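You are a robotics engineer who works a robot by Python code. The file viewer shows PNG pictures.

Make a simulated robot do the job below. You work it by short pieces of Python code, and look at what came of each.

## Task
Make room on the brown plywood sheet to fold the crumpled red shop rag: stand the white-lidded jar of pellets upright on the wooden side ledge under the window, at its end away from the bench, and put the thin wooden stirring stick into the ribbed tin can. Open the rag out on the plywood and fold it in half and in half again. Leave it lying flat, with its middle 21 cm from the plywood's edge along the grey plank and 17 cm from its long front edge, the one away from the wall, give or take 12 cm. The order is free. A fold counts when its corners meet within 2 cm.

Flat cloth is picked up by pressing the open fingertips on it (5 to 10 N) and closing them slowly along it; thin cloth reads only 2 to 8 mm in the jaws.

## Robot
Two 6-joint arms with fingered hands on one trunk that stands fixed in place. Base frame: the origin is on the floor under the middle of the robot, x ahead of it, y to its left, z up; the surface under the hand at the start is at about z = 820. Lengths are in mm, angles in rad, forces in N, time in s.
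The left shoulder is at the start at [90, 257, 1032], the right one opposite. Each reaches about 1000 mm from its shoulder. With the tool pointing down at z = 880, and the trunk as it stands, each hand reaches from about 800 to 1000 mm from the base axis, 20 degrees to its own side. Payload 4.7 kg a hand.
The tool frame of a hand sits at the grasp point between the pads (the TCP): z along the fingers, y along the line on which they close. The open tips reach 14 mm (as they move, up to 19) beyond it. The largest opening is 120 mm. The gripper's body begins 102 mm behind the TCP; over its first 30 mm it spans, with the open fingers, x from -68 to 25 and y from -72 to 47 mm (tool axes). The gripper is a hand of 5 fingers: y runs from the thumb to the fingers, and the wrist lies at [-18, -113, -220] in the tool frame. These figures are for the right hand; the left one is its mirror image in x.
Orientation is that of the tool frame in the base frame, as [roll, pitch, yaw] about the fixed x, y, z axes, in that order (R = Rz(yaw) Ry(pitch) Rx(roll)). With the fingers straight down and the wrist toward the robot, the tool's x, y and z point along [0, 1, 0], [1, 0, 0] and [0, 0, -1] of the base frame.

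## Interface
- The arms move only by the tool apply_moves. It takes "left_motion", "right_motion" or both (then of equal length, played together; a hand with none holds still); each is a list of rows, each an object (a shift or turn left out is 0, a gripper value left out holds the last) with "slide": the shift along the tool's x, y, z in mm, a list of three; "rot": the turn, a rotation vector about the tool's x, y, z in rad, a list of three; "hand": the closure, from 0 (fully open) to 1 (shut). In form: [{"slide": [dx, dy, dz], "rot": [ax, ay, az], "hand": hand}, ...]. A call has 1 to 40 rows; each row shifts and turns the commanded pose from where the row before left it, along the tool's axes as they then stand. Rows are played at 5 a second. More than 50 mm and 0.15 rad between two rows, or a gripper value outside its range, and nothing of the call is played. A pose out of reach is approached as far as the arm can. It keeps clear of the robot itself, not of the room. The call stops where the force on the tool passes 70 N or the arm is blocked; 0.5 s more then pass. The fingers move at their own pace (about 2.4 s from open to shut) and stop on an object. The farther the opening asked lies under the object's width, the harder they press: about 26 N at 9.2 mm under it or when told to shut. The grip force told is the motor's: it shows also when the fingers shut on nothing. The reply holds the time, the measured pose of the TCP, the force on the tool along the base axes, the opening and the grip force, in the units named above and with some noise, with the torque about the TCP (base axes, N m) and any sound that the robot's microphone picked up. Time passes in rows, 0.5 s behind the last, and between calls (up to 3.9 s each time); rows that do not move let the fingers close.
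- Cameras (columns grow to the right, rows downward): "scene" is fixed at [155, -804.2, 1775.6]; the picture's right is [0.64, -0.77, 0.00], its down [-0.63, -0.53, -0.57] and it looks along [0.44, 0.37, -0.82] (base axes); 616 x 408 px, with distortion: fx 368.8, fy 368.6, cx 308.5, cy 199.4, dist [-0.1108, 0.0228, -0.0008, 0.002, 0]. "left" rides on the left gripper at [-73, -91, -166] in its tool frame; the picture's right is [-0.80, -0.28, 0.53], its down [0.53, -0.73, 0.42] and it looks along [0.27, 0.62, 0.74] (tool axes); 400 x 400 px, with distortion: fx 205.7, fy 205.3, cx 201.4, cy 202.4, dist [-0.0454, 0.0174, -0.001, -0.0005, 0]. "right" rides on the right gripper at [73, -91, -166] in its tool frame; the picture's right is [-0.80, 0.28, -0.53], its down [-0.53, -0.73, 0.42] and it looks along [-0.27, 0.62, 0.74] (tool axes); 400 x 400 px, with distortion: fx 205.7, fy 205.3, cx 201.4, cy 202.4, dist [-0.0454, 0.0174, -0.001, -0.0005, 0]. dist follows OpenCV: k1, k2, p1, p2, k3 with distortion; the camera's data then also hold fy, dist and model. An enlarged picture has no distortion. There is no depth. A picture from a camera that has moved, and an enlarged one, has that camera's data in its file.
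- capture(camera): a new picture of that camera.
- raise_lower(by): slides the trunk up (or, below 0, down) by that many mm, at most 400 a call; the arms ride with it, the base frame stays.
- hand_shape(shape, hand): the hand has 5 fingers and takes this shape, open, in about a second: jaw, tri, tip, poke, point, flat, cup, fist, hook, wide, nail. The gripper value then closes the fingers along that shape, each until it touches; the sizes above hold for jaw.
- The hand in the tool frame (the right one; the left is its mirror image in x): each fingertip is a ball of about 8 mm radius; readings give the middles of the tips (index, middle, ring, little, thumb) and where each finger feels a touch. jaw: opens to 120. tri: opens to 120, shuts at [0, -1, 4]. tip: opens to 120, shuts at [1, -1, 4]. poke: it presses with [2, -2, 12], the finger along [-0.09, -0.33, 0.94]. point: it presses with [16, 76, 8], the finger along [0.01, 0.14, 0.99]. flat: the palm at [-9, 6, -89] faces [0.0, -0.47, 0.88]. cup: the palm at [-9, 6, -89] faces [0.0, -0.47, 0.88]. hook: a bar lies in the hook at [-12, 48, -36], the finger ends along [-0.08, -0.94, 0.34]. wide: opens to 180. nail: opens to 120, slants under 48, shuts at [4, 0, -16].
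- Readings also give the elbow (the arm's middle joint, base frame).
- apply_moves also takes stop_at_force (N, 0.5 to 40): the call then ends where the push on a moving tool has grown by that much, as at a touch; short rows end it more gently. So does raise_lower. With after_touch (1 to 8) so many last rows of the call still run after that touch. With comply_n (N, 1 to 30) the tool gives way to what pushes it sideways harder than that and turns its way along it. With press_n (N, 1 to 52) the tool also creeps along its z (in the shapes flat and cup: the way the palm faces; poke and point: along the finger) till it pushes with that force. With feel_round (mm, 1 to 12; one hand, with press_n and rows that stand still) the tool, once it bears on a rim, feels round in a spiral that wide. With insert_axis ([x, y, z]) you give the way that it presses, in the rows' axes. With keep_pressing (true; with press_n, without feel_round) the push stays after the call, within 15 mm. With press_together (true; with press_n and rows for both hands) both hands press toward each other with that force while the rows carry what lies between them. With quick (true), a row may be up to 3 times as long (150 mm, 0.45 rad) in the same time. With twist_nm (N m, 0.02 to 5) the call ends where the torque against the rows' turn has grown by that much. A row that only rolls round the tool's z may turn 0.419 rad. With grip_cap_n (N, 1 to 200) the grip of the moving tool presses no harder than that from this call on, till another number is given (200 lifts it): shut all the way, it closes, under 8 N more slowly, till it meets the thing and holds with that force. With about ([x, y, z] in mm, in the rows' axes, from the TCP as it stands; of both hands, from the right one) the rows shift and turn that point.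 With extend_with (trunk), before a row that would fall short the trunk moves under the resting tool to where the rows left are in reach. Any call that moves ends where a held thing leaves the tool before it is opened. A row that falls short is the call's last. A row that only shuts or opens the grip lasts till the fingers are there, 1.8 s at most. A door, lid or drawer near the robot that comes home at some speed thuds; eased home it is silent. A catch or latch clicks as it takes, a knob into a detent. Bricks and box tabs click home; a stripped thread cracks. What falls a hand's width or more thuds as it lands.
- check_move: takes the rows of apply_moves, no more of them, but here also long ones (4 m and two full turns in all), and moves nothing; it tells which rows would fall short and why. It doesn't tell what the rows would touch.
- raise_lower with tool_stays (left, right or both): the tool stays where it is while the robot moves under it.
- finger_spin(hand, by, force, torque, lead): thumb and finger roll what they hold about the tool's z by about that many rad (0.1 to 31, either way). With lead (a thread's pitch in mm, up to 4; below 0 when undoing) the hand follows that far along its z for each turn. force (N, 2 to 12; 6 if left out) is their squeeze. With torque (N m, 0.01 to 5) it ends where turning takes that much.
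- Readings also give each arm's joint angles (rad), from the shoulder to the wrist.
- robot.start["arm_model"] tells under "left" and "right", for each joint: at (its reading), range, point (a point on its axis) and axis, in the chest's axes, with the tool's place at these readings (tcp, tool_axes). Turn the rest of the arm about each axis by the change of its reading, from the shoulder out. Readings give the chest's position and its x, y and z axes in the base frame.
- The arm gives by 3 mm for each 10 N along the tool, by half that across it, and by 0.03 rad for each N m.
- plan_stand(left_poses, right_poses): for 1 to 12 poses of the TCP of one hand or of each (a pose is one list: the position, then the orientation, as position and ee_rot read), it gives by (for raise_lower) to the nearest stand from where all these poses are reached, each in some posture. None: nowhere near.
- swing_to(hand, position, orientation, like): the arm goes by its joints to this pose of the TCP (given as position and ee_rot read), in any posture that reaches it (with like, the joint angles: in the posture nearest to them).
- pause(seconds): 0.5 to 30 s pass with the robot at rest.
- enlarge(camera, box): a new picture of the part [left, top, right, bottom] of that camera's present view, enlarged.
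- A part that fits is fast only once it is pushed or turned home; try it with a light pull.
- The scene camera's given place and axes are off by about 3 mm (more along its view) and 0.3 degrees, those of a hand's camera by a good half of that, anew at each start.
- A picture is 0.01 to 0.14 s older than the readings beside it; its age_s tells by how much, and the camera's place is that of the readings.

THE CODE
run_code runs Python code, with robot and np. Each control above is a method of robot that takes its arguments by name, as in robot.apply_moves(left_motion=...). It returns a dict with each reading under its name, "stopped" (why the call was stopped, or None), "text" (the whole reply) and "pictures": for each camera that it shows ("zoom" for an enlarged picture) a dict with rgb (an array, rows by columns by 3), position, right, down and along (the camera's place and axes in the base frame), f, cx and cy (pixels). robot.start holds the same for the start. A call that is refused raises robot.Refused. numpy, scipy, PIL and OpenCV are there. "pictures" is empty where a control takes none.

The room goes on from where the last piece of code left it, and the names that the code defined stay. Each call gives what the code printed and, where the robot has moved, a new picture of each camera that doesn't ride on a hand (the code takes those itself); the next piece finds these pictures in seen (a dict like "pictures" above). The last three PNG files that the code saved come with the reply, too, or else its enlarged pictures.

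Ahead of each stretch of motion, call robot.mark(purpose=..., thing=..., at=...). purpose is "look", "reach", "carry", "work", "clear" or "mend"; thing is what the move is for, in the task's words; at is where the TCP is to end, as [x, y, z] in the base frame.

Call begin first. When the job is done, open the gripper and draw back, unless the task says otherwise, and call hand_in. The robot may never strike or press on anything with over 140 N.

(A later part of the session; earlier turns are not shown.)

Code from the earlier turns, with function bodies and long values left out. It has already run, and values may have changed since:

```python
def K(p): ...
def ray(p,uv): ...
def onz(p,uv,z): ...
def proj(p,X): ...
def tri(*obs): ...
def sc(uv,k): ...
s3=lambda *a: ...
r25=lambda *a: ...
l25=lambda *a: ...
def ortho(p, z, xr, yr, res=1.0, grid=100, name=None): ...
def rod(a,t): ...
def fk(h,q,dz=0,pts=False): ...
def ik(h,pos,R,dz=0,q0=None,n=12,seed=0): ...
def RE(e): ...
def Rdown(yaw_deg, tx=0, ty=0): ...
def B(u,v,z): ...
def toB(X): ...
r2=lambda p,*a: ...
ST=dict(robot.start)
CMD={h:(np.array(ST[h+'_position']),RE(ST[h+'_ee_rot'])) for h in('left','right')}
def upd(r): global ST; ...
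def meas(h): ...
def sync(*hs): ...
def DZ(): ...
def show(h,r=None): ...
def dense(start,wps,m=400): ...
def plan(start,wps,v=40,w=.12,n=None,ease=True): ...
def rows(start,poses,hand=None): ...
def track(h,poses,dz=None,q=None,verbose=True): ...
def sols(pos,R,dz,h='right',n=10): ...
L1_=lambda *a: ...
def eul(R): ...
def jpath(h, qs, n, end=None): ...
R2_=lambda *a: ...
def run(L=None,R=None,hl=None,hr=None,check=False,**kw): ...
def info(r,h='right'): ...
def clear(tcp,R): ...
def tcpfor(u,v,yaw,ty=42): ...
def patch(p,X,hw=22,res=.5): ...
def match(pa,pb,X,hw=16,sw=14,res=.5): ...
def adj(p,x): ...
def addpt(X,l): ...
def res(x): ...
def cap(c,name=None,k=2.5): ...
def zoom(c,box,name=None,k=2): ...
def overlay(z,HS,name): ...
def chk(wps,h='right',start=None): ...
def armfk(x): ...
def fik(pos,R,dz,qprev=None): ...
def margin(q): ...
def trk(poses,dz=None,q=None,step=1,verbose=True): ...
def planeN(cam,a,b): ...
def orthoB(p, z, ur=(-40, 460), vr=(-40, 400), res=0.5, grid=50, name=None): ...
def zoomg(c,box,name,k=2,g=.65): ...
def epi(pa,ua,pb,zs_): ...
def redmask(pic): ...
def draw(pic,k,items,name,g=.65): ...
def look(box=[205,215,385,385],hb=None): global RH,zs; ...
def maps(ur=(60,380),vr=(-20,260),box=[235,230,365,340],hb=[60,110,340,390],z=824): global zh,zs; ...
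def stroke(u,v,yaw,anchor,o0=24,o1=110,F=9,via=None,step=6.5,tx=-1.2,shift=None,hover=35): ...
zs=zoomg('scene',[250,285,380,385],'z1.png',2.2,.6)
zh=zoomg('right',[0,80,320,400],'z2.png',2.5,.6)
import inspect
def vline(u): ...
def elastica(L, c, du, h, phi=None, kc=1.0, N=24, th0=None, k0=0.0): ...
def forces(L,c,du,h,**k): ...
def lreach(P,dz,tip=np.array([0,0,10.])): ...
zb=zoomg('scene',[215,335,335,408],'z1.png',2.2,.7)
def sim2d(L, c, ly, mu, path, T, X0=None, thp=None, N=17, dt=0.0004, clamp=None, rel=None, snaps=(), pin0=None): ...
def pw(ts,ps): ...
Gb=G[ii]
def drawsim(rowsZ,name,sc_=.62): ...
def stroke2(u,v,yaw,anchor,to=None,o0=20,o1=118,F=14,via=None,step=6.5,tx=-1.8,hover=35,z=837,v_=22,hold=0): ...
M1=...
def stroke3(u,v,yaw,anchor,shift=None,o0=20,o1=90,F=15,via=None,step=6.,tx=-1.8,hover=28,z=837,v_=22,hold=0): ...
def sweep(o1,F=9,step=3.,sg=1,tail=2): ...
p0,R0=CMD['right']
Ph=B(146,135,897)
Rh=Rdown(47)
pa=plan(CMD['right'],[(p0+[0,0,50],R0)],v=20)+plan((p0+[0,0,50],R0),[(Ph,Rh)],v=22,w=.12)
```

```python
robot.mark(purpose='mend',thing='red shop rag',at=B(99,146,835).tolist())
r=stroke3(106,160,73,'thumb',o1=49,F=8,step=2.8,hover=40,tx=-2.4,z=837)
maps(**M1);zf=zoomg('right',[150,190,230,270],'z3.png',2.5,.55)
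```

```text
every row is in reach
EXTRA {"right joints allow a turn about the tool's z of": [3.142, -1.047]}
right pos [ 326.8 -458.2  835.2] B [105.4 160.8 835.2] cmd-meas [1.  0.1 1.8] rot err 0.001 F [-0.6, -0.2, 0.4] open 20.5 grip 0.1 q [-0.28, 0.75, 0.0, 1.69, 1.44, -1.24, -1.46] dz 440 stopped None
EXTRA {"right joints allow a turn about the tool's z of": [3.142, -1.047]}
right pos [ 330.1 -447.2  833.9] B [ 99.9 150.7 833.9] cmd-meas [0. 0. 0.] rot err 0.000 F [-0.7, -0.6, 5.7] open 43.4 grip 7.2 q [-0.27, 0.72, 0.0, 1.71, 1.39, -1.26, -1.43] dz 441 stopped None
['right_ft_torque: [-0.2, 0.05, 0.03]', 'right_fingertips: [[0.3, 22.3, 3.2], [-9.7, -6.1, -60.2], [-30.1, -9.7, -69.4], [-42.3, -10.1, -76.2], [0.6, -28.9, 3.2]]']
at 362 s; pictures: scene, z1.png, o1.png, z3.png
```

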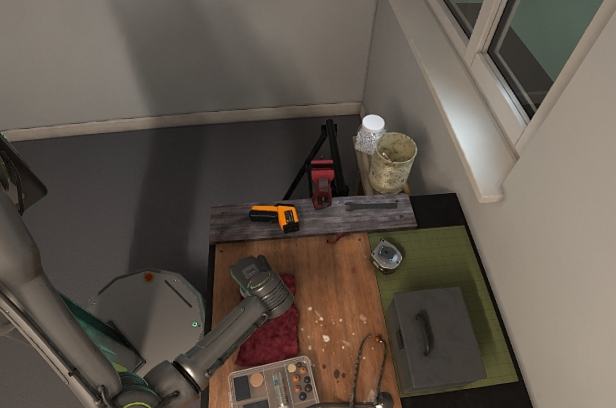

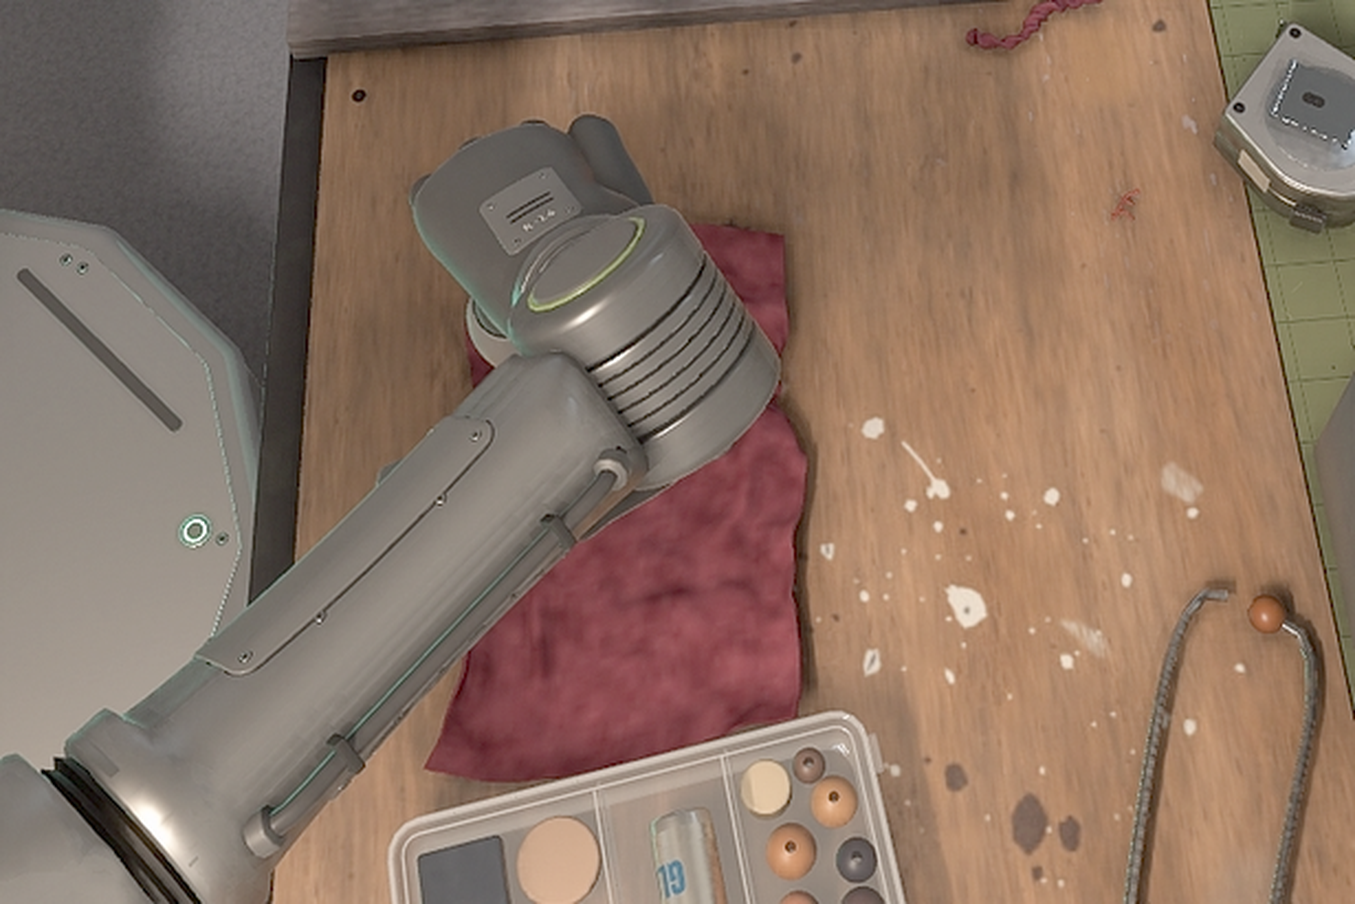

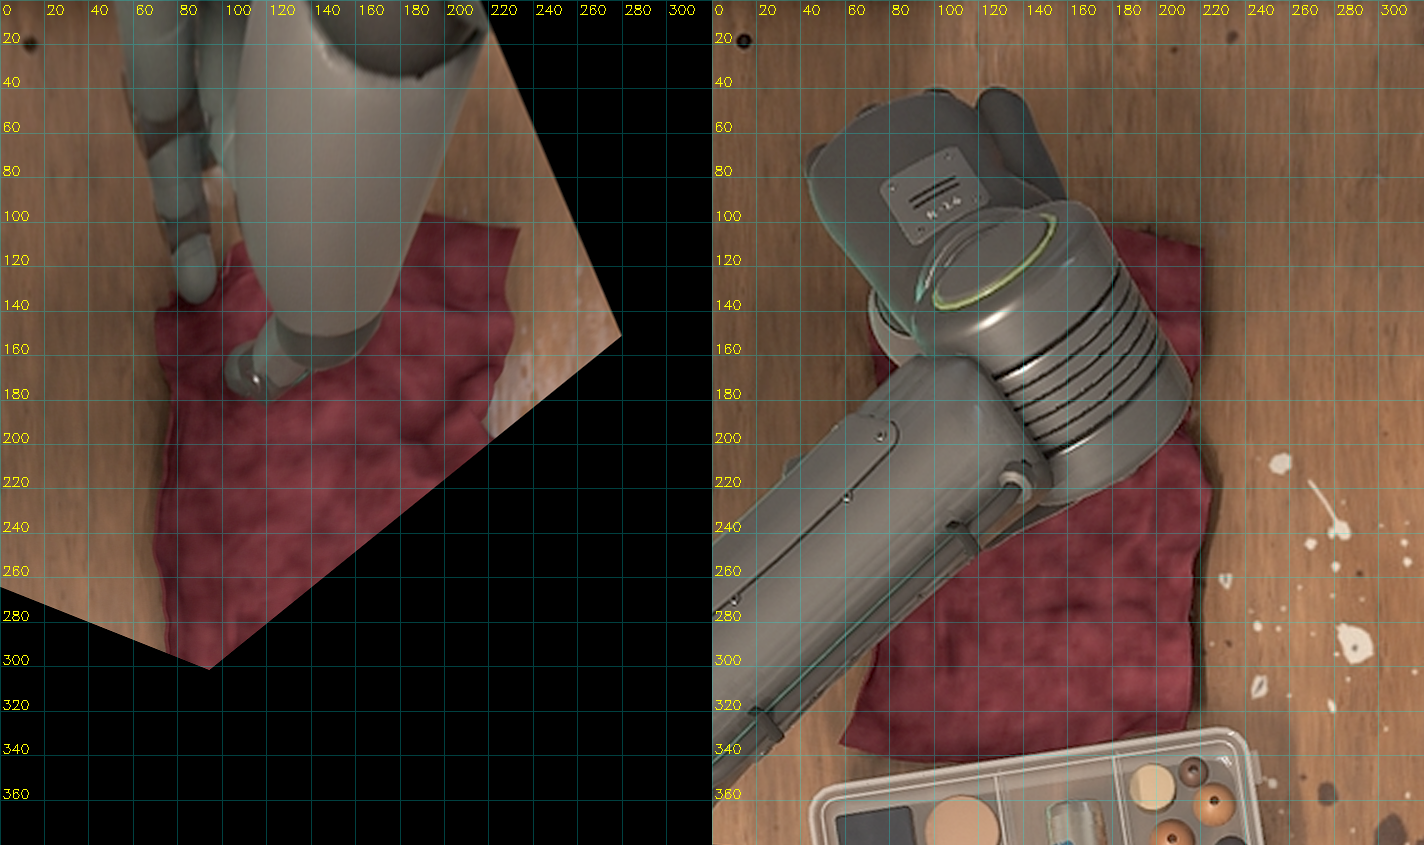

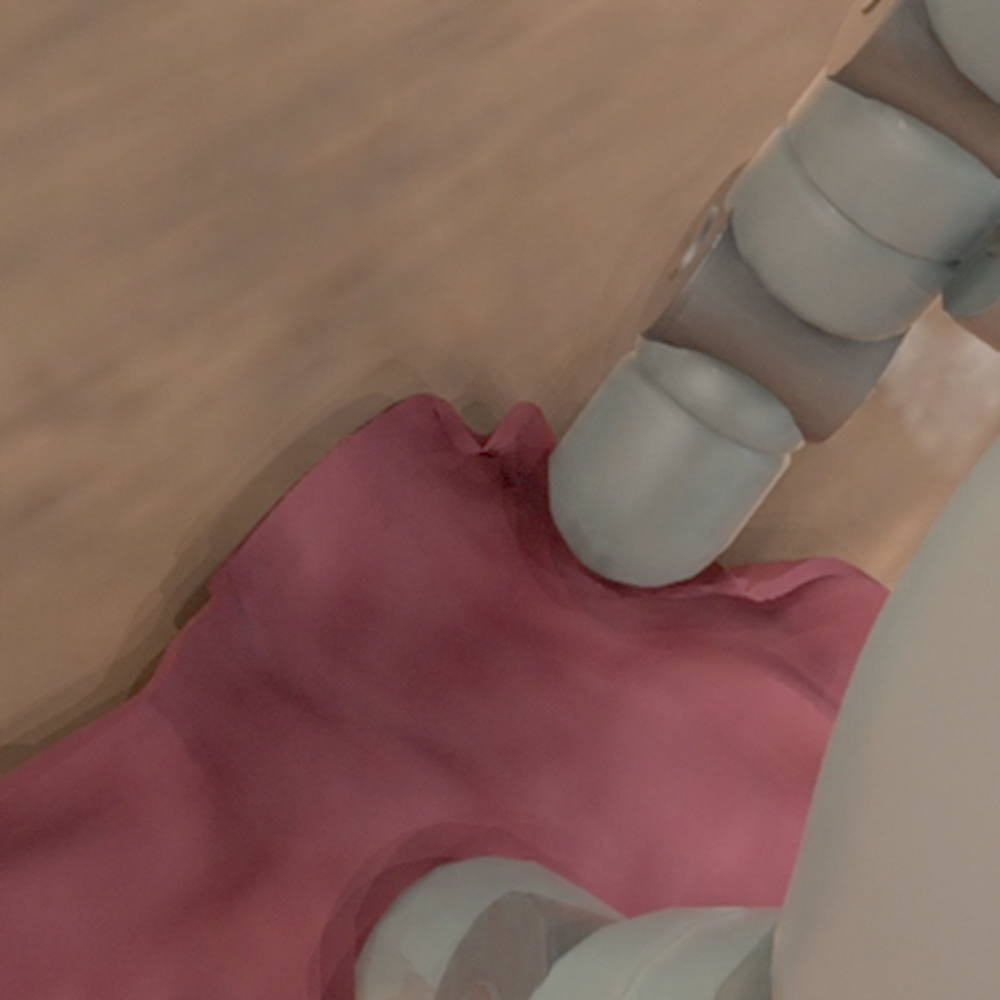

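```python
p0,R0=CMD['right']
Ph=B(112,160,885);Rh=Rdown(62)
pa=plan(CMD['right'],[(p0+[0,0,35],R0)],v=20)+plan((p0+[0,0,35],R0),[(Ph,Rh)],v=22,w=.12)
if run(R=pa,check=True):
    robot.mark(purpose='mend',thing='red shop rag',at=Ph.tolist())
    n=len(pa);r=run(R=pa,hr=[1-49/120]*2+[1-22/120]*(n-2));sync('right')
    maps(**M1);zf=zoomg('right',[130,205,210,285],'z3.png',2.5,.55)
```

```text
every row is in reach
EXTRA {"right joints allow a turn about the tool's z of": [2.793, -1.222]}
right pos [ 333.  -460.6  885. ] B [111.4 158.1 885. ] cmd-meas [-0.9 -1.7  0. ] rot err 0.009 F [0.7, 0.5, -1.3] open 21.7 grip 0.1 q [-0.34, 0.84, 0.0, 1.86, 1.4, -1.11, -1.14] dz 441 stopped None
at 364 s; pictures: scene, z1.png, o1.png, z3.png
```

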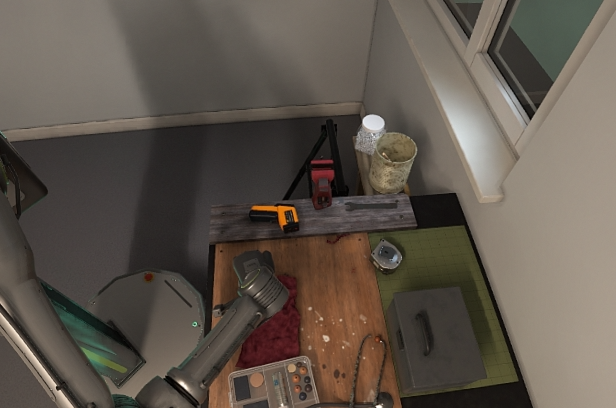

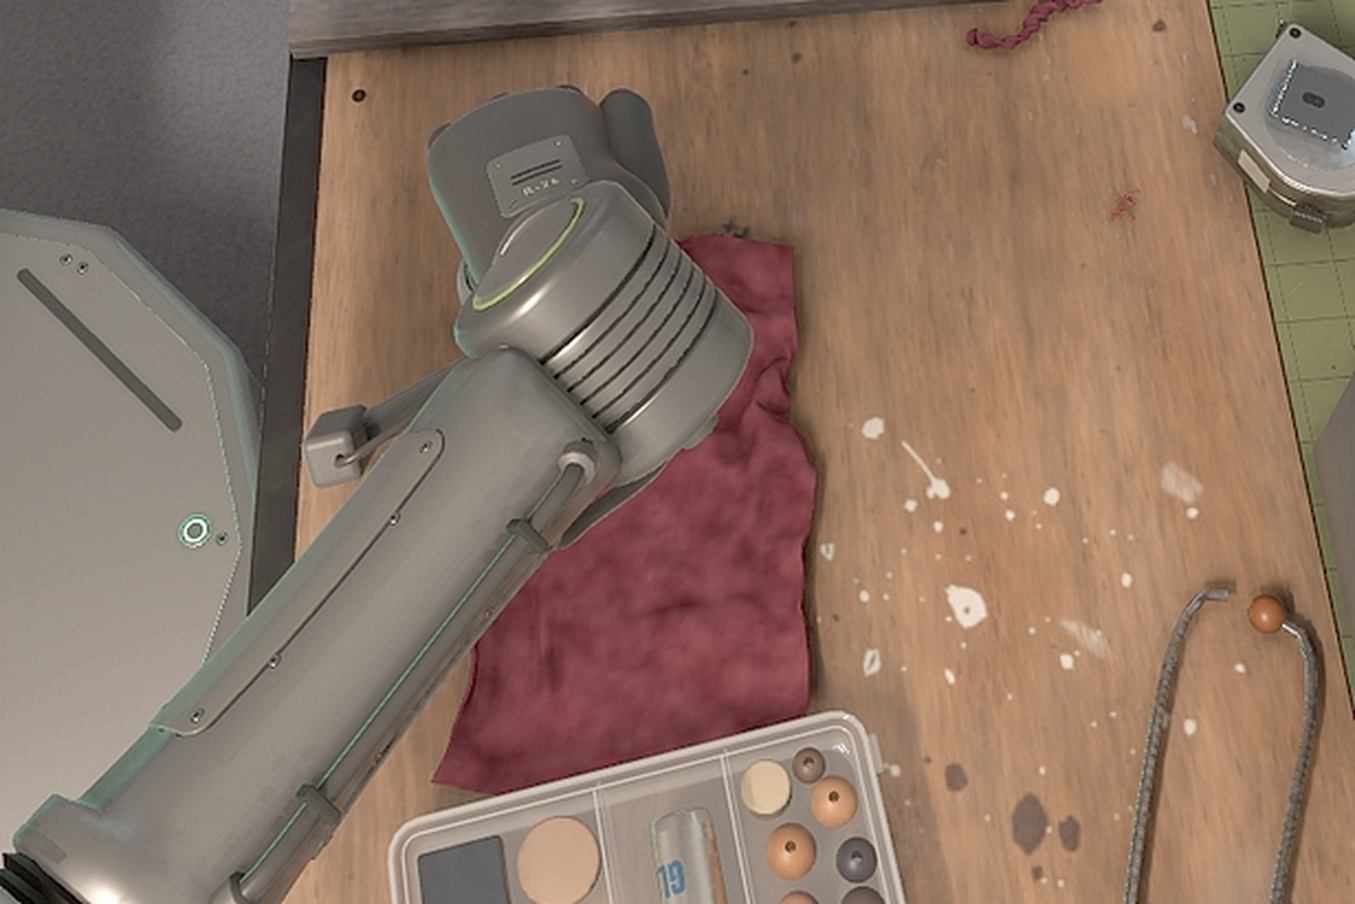

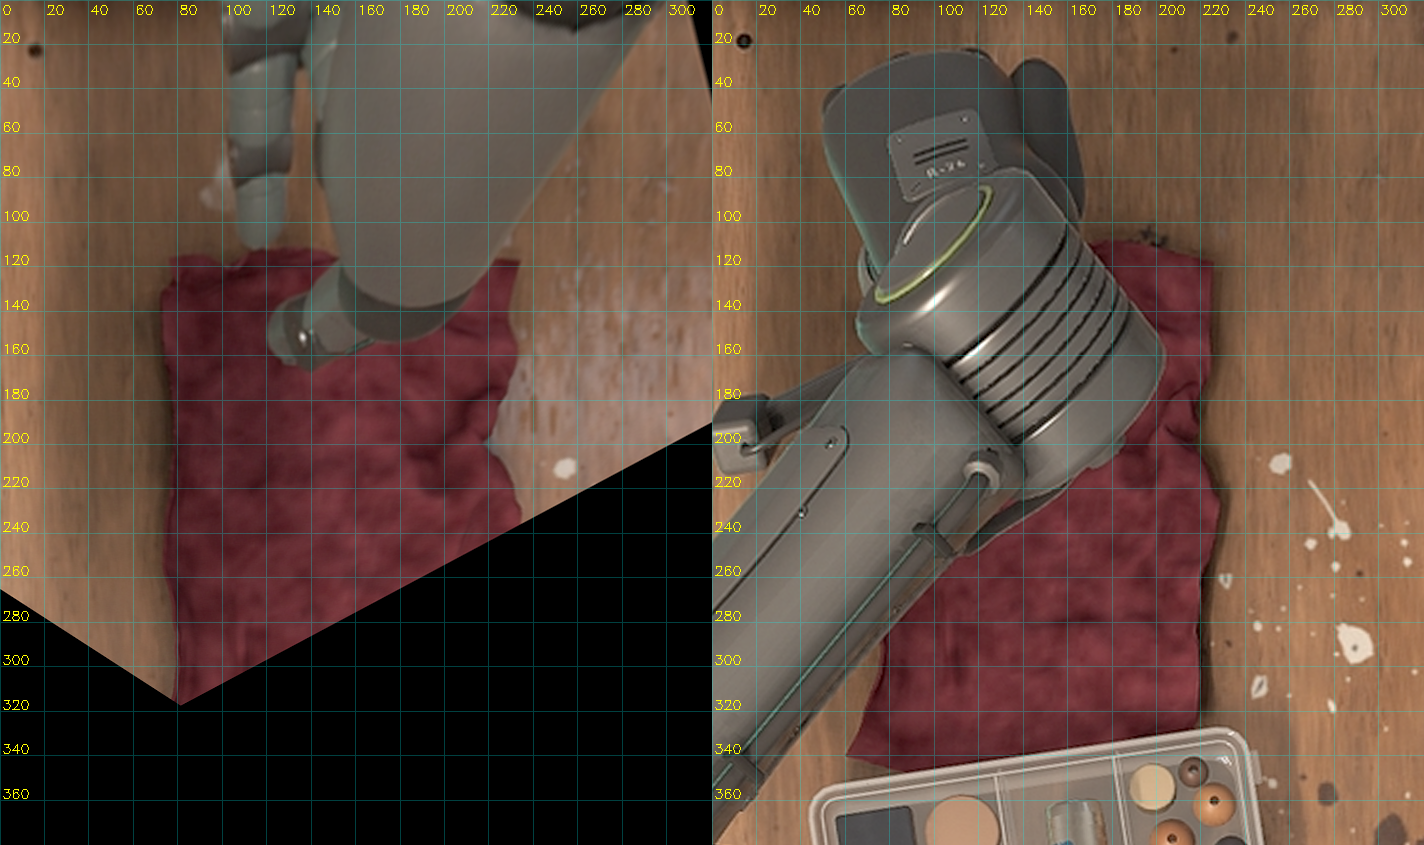

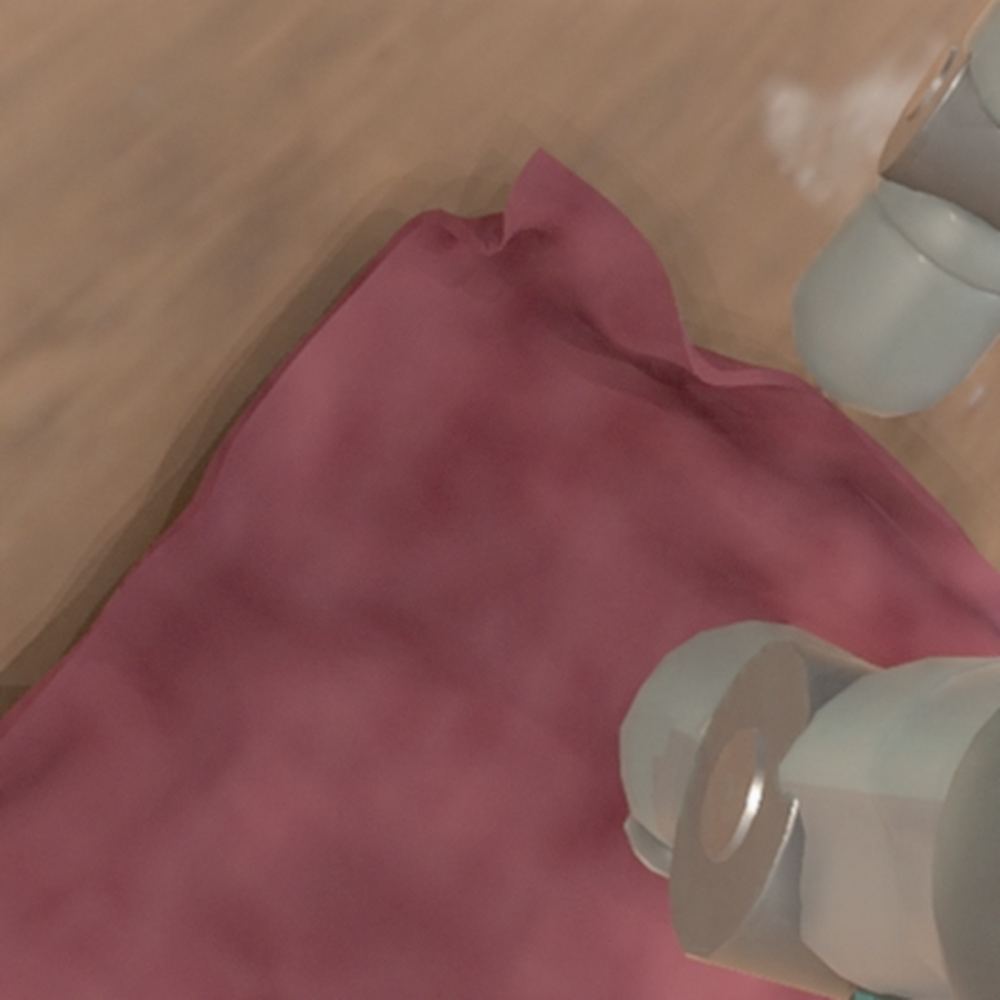

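```python
src=inspect.getsource(sim2d).replace('def sim2d','def simw').replace("        if rel is None","        pw_=np.maximum(0,-(Z.real/dt+V.real))*(Z.imag<35)*(Z.real>-3);vy=V.imag;V=V.real+pw_+1j*(vy-np.sign(vy)*np.minimum(np.abs(vy),mu*pw_))\n        if rel is None")
exec(src)
Gt=np.vstack([Gb[:8],[[50,200,.2],[60,200,.3],[45,200,.15],[70,200,.3]]])
L1=222;thp0=np.zeros(15);thp0[:3]=.04
rows_=[]
for W in ([(222,0),(212,30),(175,80),(120,112),(65,98),(35,68),(22,40)],[(222,0),(212,30),(175,70),(120,80),(65,68),(35,52),(22,40)],[(222,0),(205,45),(160,110),(95,150),(50,125),(30,80),(22,40)]):
    p=pw(np.arange(7)*.6,W)
    o=simw(L1,Gt[:,0],Gt[:,1],Gt[:,2],p,4,X0=np.linspace(0,L1,17),thp=thp0,snaps=[1.2,1.8,2.4,3.0,3.9],dt=3e-4)
    Z=o['end'][0];print(Z[:,0].round(),Z.real.max(1).round())
    rows_.append([o[k][0] for k in o if k!='end'])
drawsim(rows_,'s.png',.75)
```

```text
[ 1.+1.j  0.+1.j -0.+1.j  0.+1.j  0.+2.j  2.+2.j  0.+1.j  0.+1.j -0.+1.j  0.+1.j  0.+0.j  0.+1.j] [111. 113. 111. 110. 110. 112. 111. 111. 108. 106. 109. 104.]
[ 0.+2.j  0.+1.j -0.+1.j  0.+2.j  0.+2.j  0.+2.j  0.+1.j  0.+1.j -0.+1.j  0.+1.j  0.+0.j  0.+1.j] [113. 111. 111. 112. 112. 113. 109. 106. 108. 105. 109. 104.]
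[11. +2.j 17. +0.j  0. +1.j  1.+11.j  0. +4.j  0. +3.j  6. +1.j  1. +1.j  0. +0.j -0. +0.j  0. +0.j  0. +1.j] [121. 126. 114. 112. 113. 113. 106. 105. 108. 105. 109. 104.]
at 364 s; pictures: s.png
```

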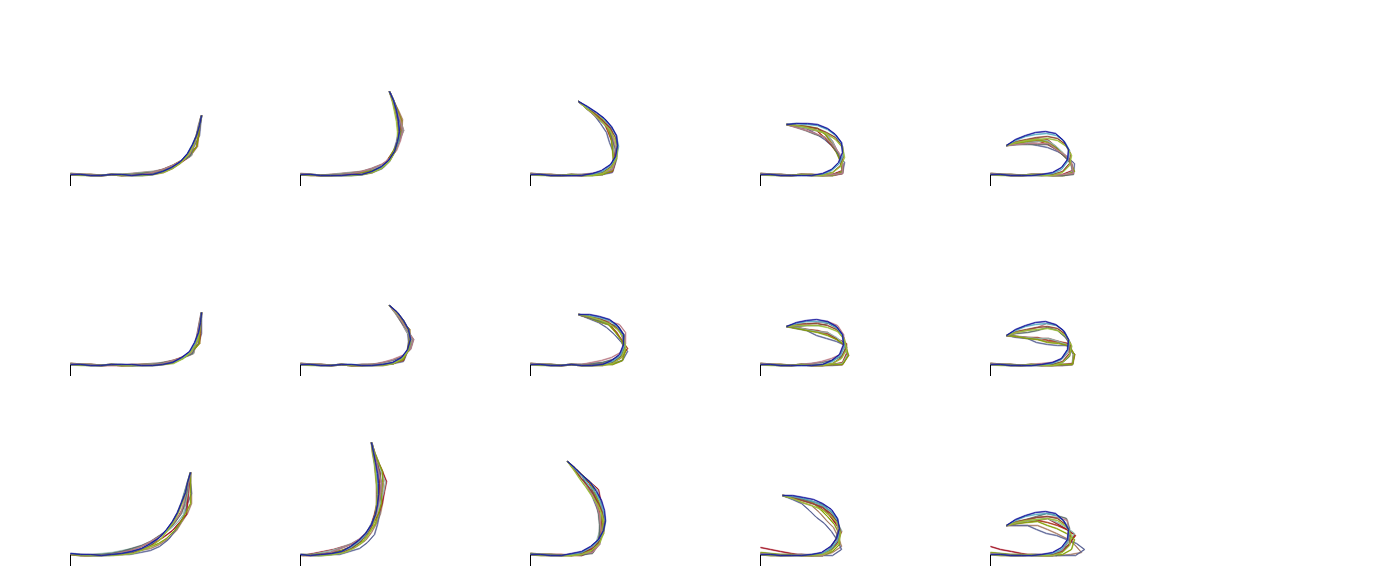

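```python
R=Rdown(44,tx=-1.5);P=B(152,116,836.5)
path=plan(CMD['right'],[(P+[0,0,30],R),(P,R)],v=20)
robot.mark(purpose='reach',thing='red shop rag',at=P.tolist())
r=run(R=path,hr=1-36/120)
if not (r['stopped'] or r['short']):
    os_=[36]*3+[32,28,24,20,16,12,8,4,0,0,0]
    r=run(R=[CMD['right']]*len(os_),hr=[1-o/120 for o in os_],press_n=5);info(r)
maps(**M1);zf=zoomg('right',[110,195,230,315],'z3.png',2.5,.55)
```

```text
EXTRA {"right joints allow a turn about the tool's z of": [2.793, -1.571]}
right pos [ 390.5 -459.4  835.7] B [151.3 116.6 835.7] cmd-meas [ 1.  -0.1  0.8] rot err 0.002 F [0.1, 0.9, 1.7] open 35.6 grip 0.2 q [-0.26, 0.7, 0.0, 1.73, 1.22, -0.98, -0.94] dz 443 stopped None
EXTRA {'left_mean force': [0.06, -0.05, 0.13], 'right_mean force': [-0.54, -0.14, 4.09], "right joints allow a turn about the tool's z of": [2.793, -1.571]}
right pos [ 392.9 -459.9  833.8] B [153.3 115.3 833.8] cmd-meas [0. 0. 0.] rot err 0.000 F [-1.4, 0.7, 6.1] open 7.2 grip 26.2 q [-0.26, 0.7, 0.0, 1.72, 1.22, -0.98, -0.95] dz 441 stopped None
['right_ft_torque: [-0.06, 0.05, -0.03]', 'right_fingertips: [[1.2, 7.7, 3.8], [-9.9, -2.6, -70.0], [-30.0, -5.1, -77.1], [-43.8, -6.9, -84.4], [1.1, -8.0, 1.8]]']
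at 370 s; pictures: scene, z1.png, o1.png, z3.png
```

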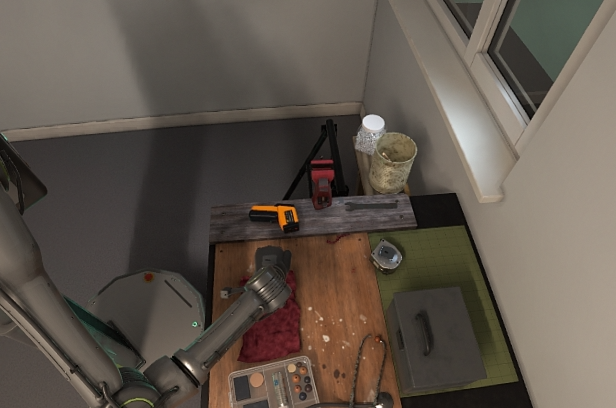

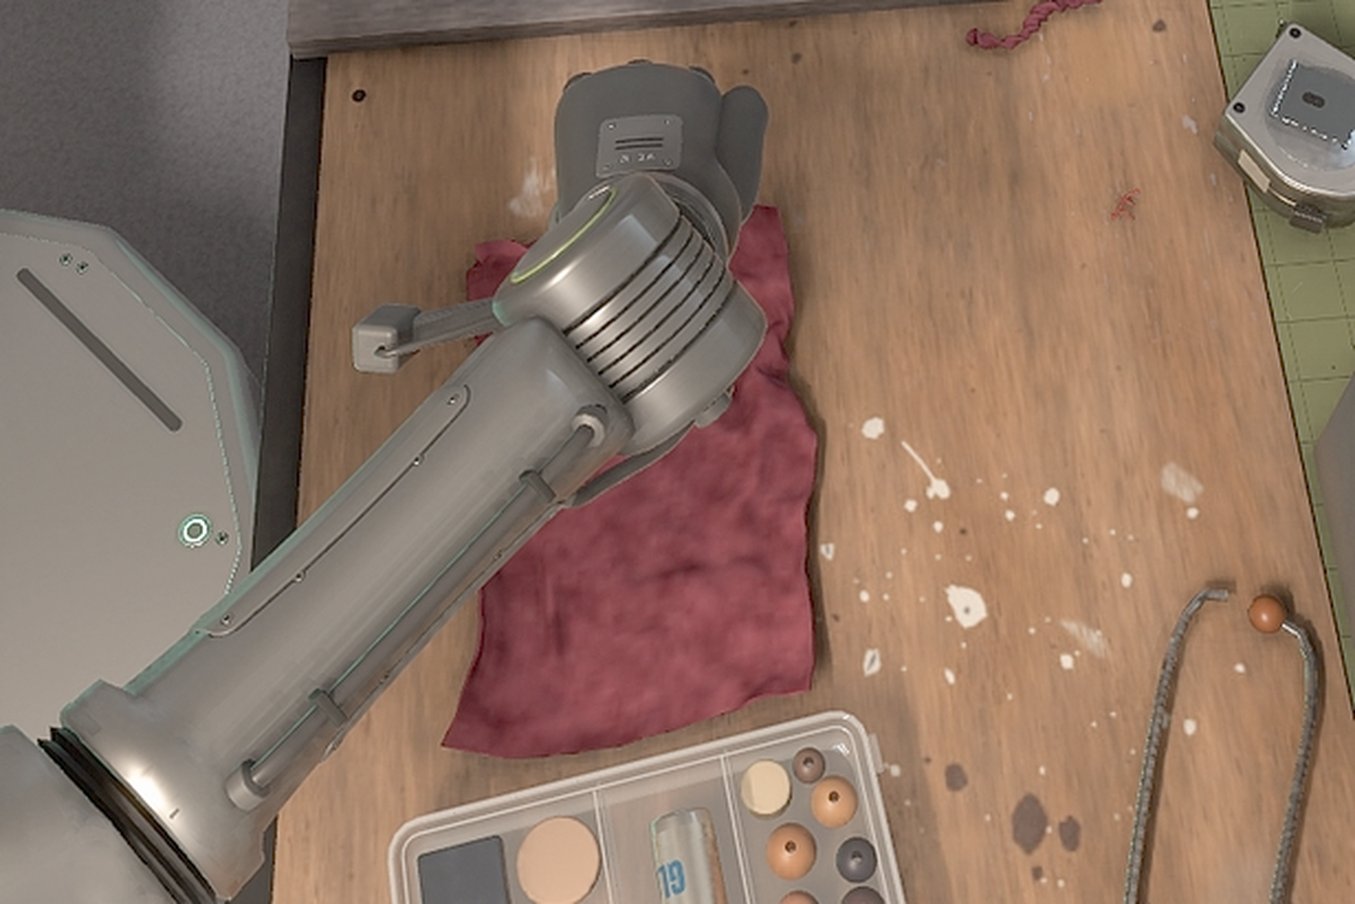

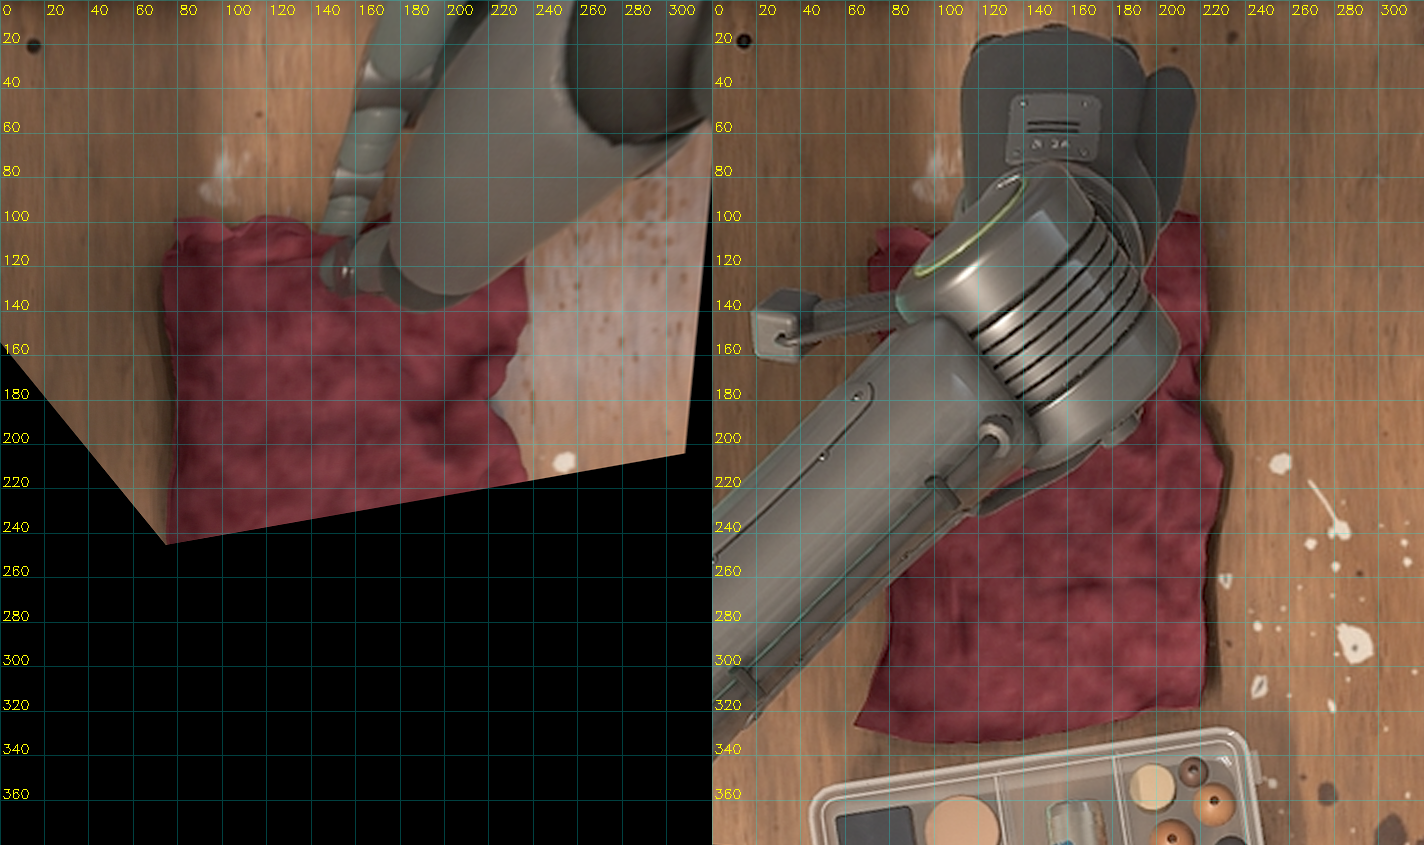

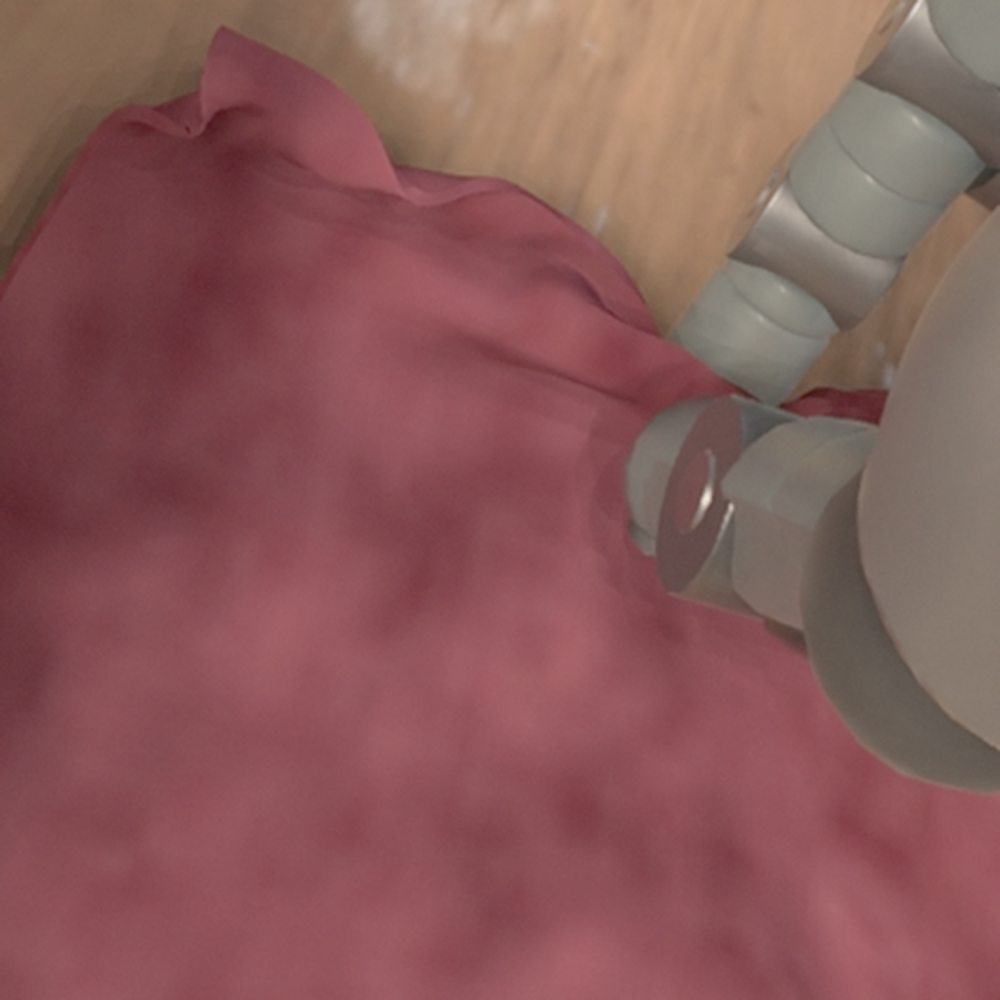

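```python
def fp(x,h,u,yaw,tx): return (B(u,346-x,828+h),Rdown(yaw,tx=tx))
w=[fp(216,30,152,44,-3),fp(176,78,150,45,-8),fp(120,106,148,46,-13),fp(72,92,146,47,-15),fp(46,66,145,48,-13)]
pa=plan(CMD['right'],w,v=14)
q,mn=trk(pa,step=6);print(mn,len(pa))
if run(R=pa,check=True):
    robot.mark(purpose='work',thing='red shop rag',at=w[-1][0].tolist())
    r=run(R=pa,hr=1)
    M2=dict(ur=(20,300),vr=(170,400),box=[215,290,335,390],hb=[0,100,300,400]);maps(**M2)
```

```text
[ 391.1 -461.3  837.9] e0 mg0.80 jump0.02 [-0.25, 0.71, 1.71, 1.24, -0.98, -0.95] el [  -3. -542. 1123.]
[ 357.4 -491.2  899.6] e0 mg0.70 jump0.07 [-0.4, 0.92, 1.81, 1.55, -0.82, -1.04] el [ -43. -601. 1199.]
[ 306.2 -538.8  933.6] e0 mg0.58 jump0.10 [-0.58, 1.1, 1.75, 2.1, -0.7, -1.5] el [ -77. -638. 1283.]
[ 258.4 -582.8  897.8] e0 mg0.55 jump0.02 [-0.6, 1.07, 1.56, 2.25, -0.84, -1.78] el [ -90. -630. 1276.]
[ 256.4 -584.7  894. ] e0 mg0.55 jump0.01 [-0.6, 1.06, 1.55, 2.24, -0.84, -1.78] el [ -90. -628. 1273.]
0.5357023523782328 20
every row is in reach
EXTRA {"right joints allow a turn about the tool's z of": [0.698, -2.094]}
right pos [ 255.4 -585.3  892.3] B [144.7 301.2 892.3] cmd-meas [1.  0.6 1.7] rot err 0.002 F [-0.6, -0.1, 0.4] open 7.1 grip 26.0 q [-0.61, 1.07, 0.0, 1.57, 2.24, -0.83, -1.78] dz 441 stopped None
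at 375 s; pictures: scene, z3.png, z1.png, o1.png
```

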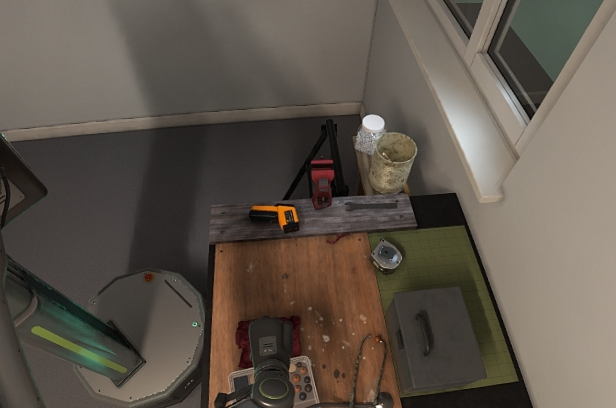

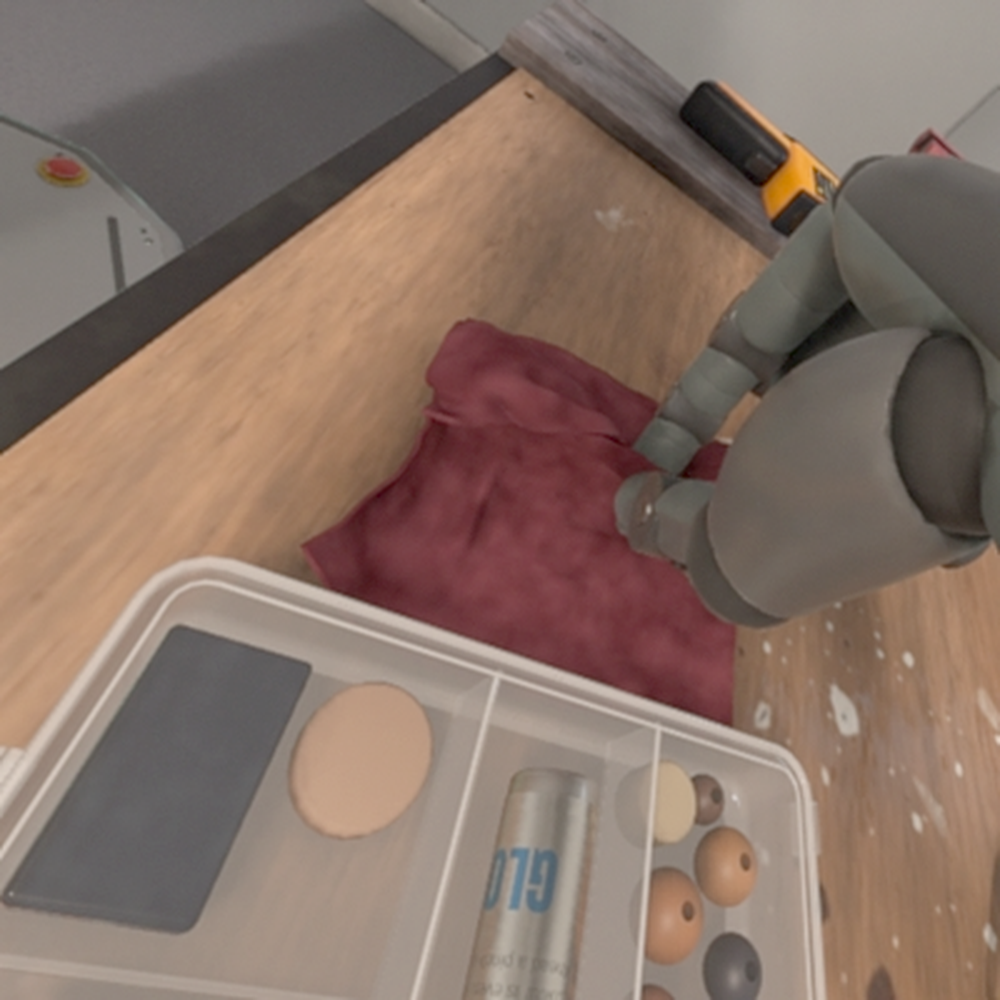

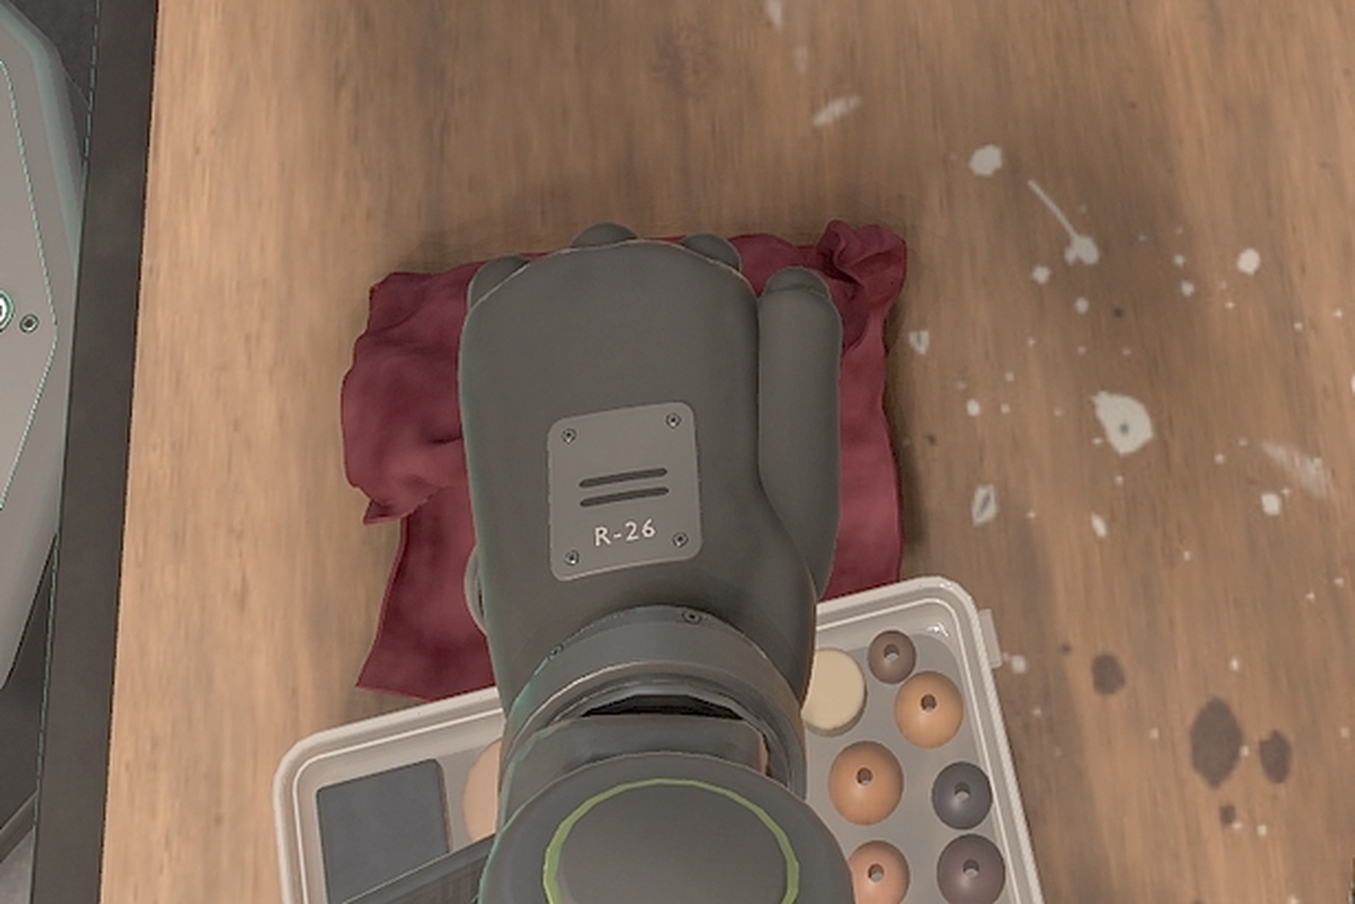

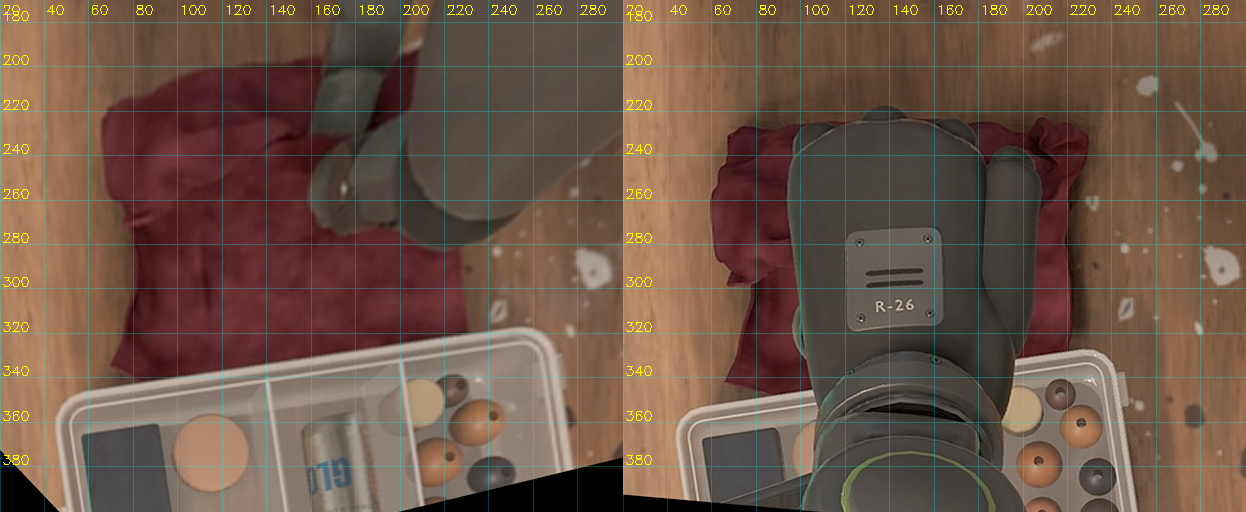

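```python
for nm,a,b in (('B',(427,412),(363,522)),('D',(303,545),(357,685)),('boxdiv',(500,678),(None,None))):
    if b[0] is None: continue
    X,e=tri((zh,np.array(a)/2.5),(zs,np.array(b)/2.2));print(nm,toB(X),e)
# box rim: same rim corner/divider tops in both views
for nm,a,b in (('div R',(658,730),(797,325)),('div L',(499,678),(553,398))):
    X,e=tri((zh,np.array(a)/2.5),(zb,np.array(b)/2.2));print(nm,toB(X),e)
p,Rm=meas('right')
def intool(uv,x=0.):
    o,v=ray(zh,np.array(uv)/2.5);o=Rm.T@(o-p);v=Rm.T@v;return (o+v*(x-o[0])/v[0]).round()
print('IP disc',intool((648,510),10),'IP low',intool((640,553),10),intool((660,560),8),'link',intool((685,570),3),'ring',intool((700,600),3),intool((740,625),3),intool((780,622),3))
zf=zoomg('scene',[270,305,315,360],'z1.png',2,.5)
```

```text
B [ 76.6 311.1 877.4] [0.8, 0.8]
D [ 71.2 347.3 853. ] [0.1, 0.1]
div R [184.  344.8 851.7] [1.0, 1.0]
div L [131.6 354.6 855.3] [0.2, 0.2]
IP disc [ 10. -19. -20.] IP low [ 10. -31. -24.] [  8. -34. -31.] link [  3. -34. -34.] ring [  3. -43. -44.] [  3. -49. -60.] [  3. -50. -72.]
at 375 s; pictures: z1.png
```

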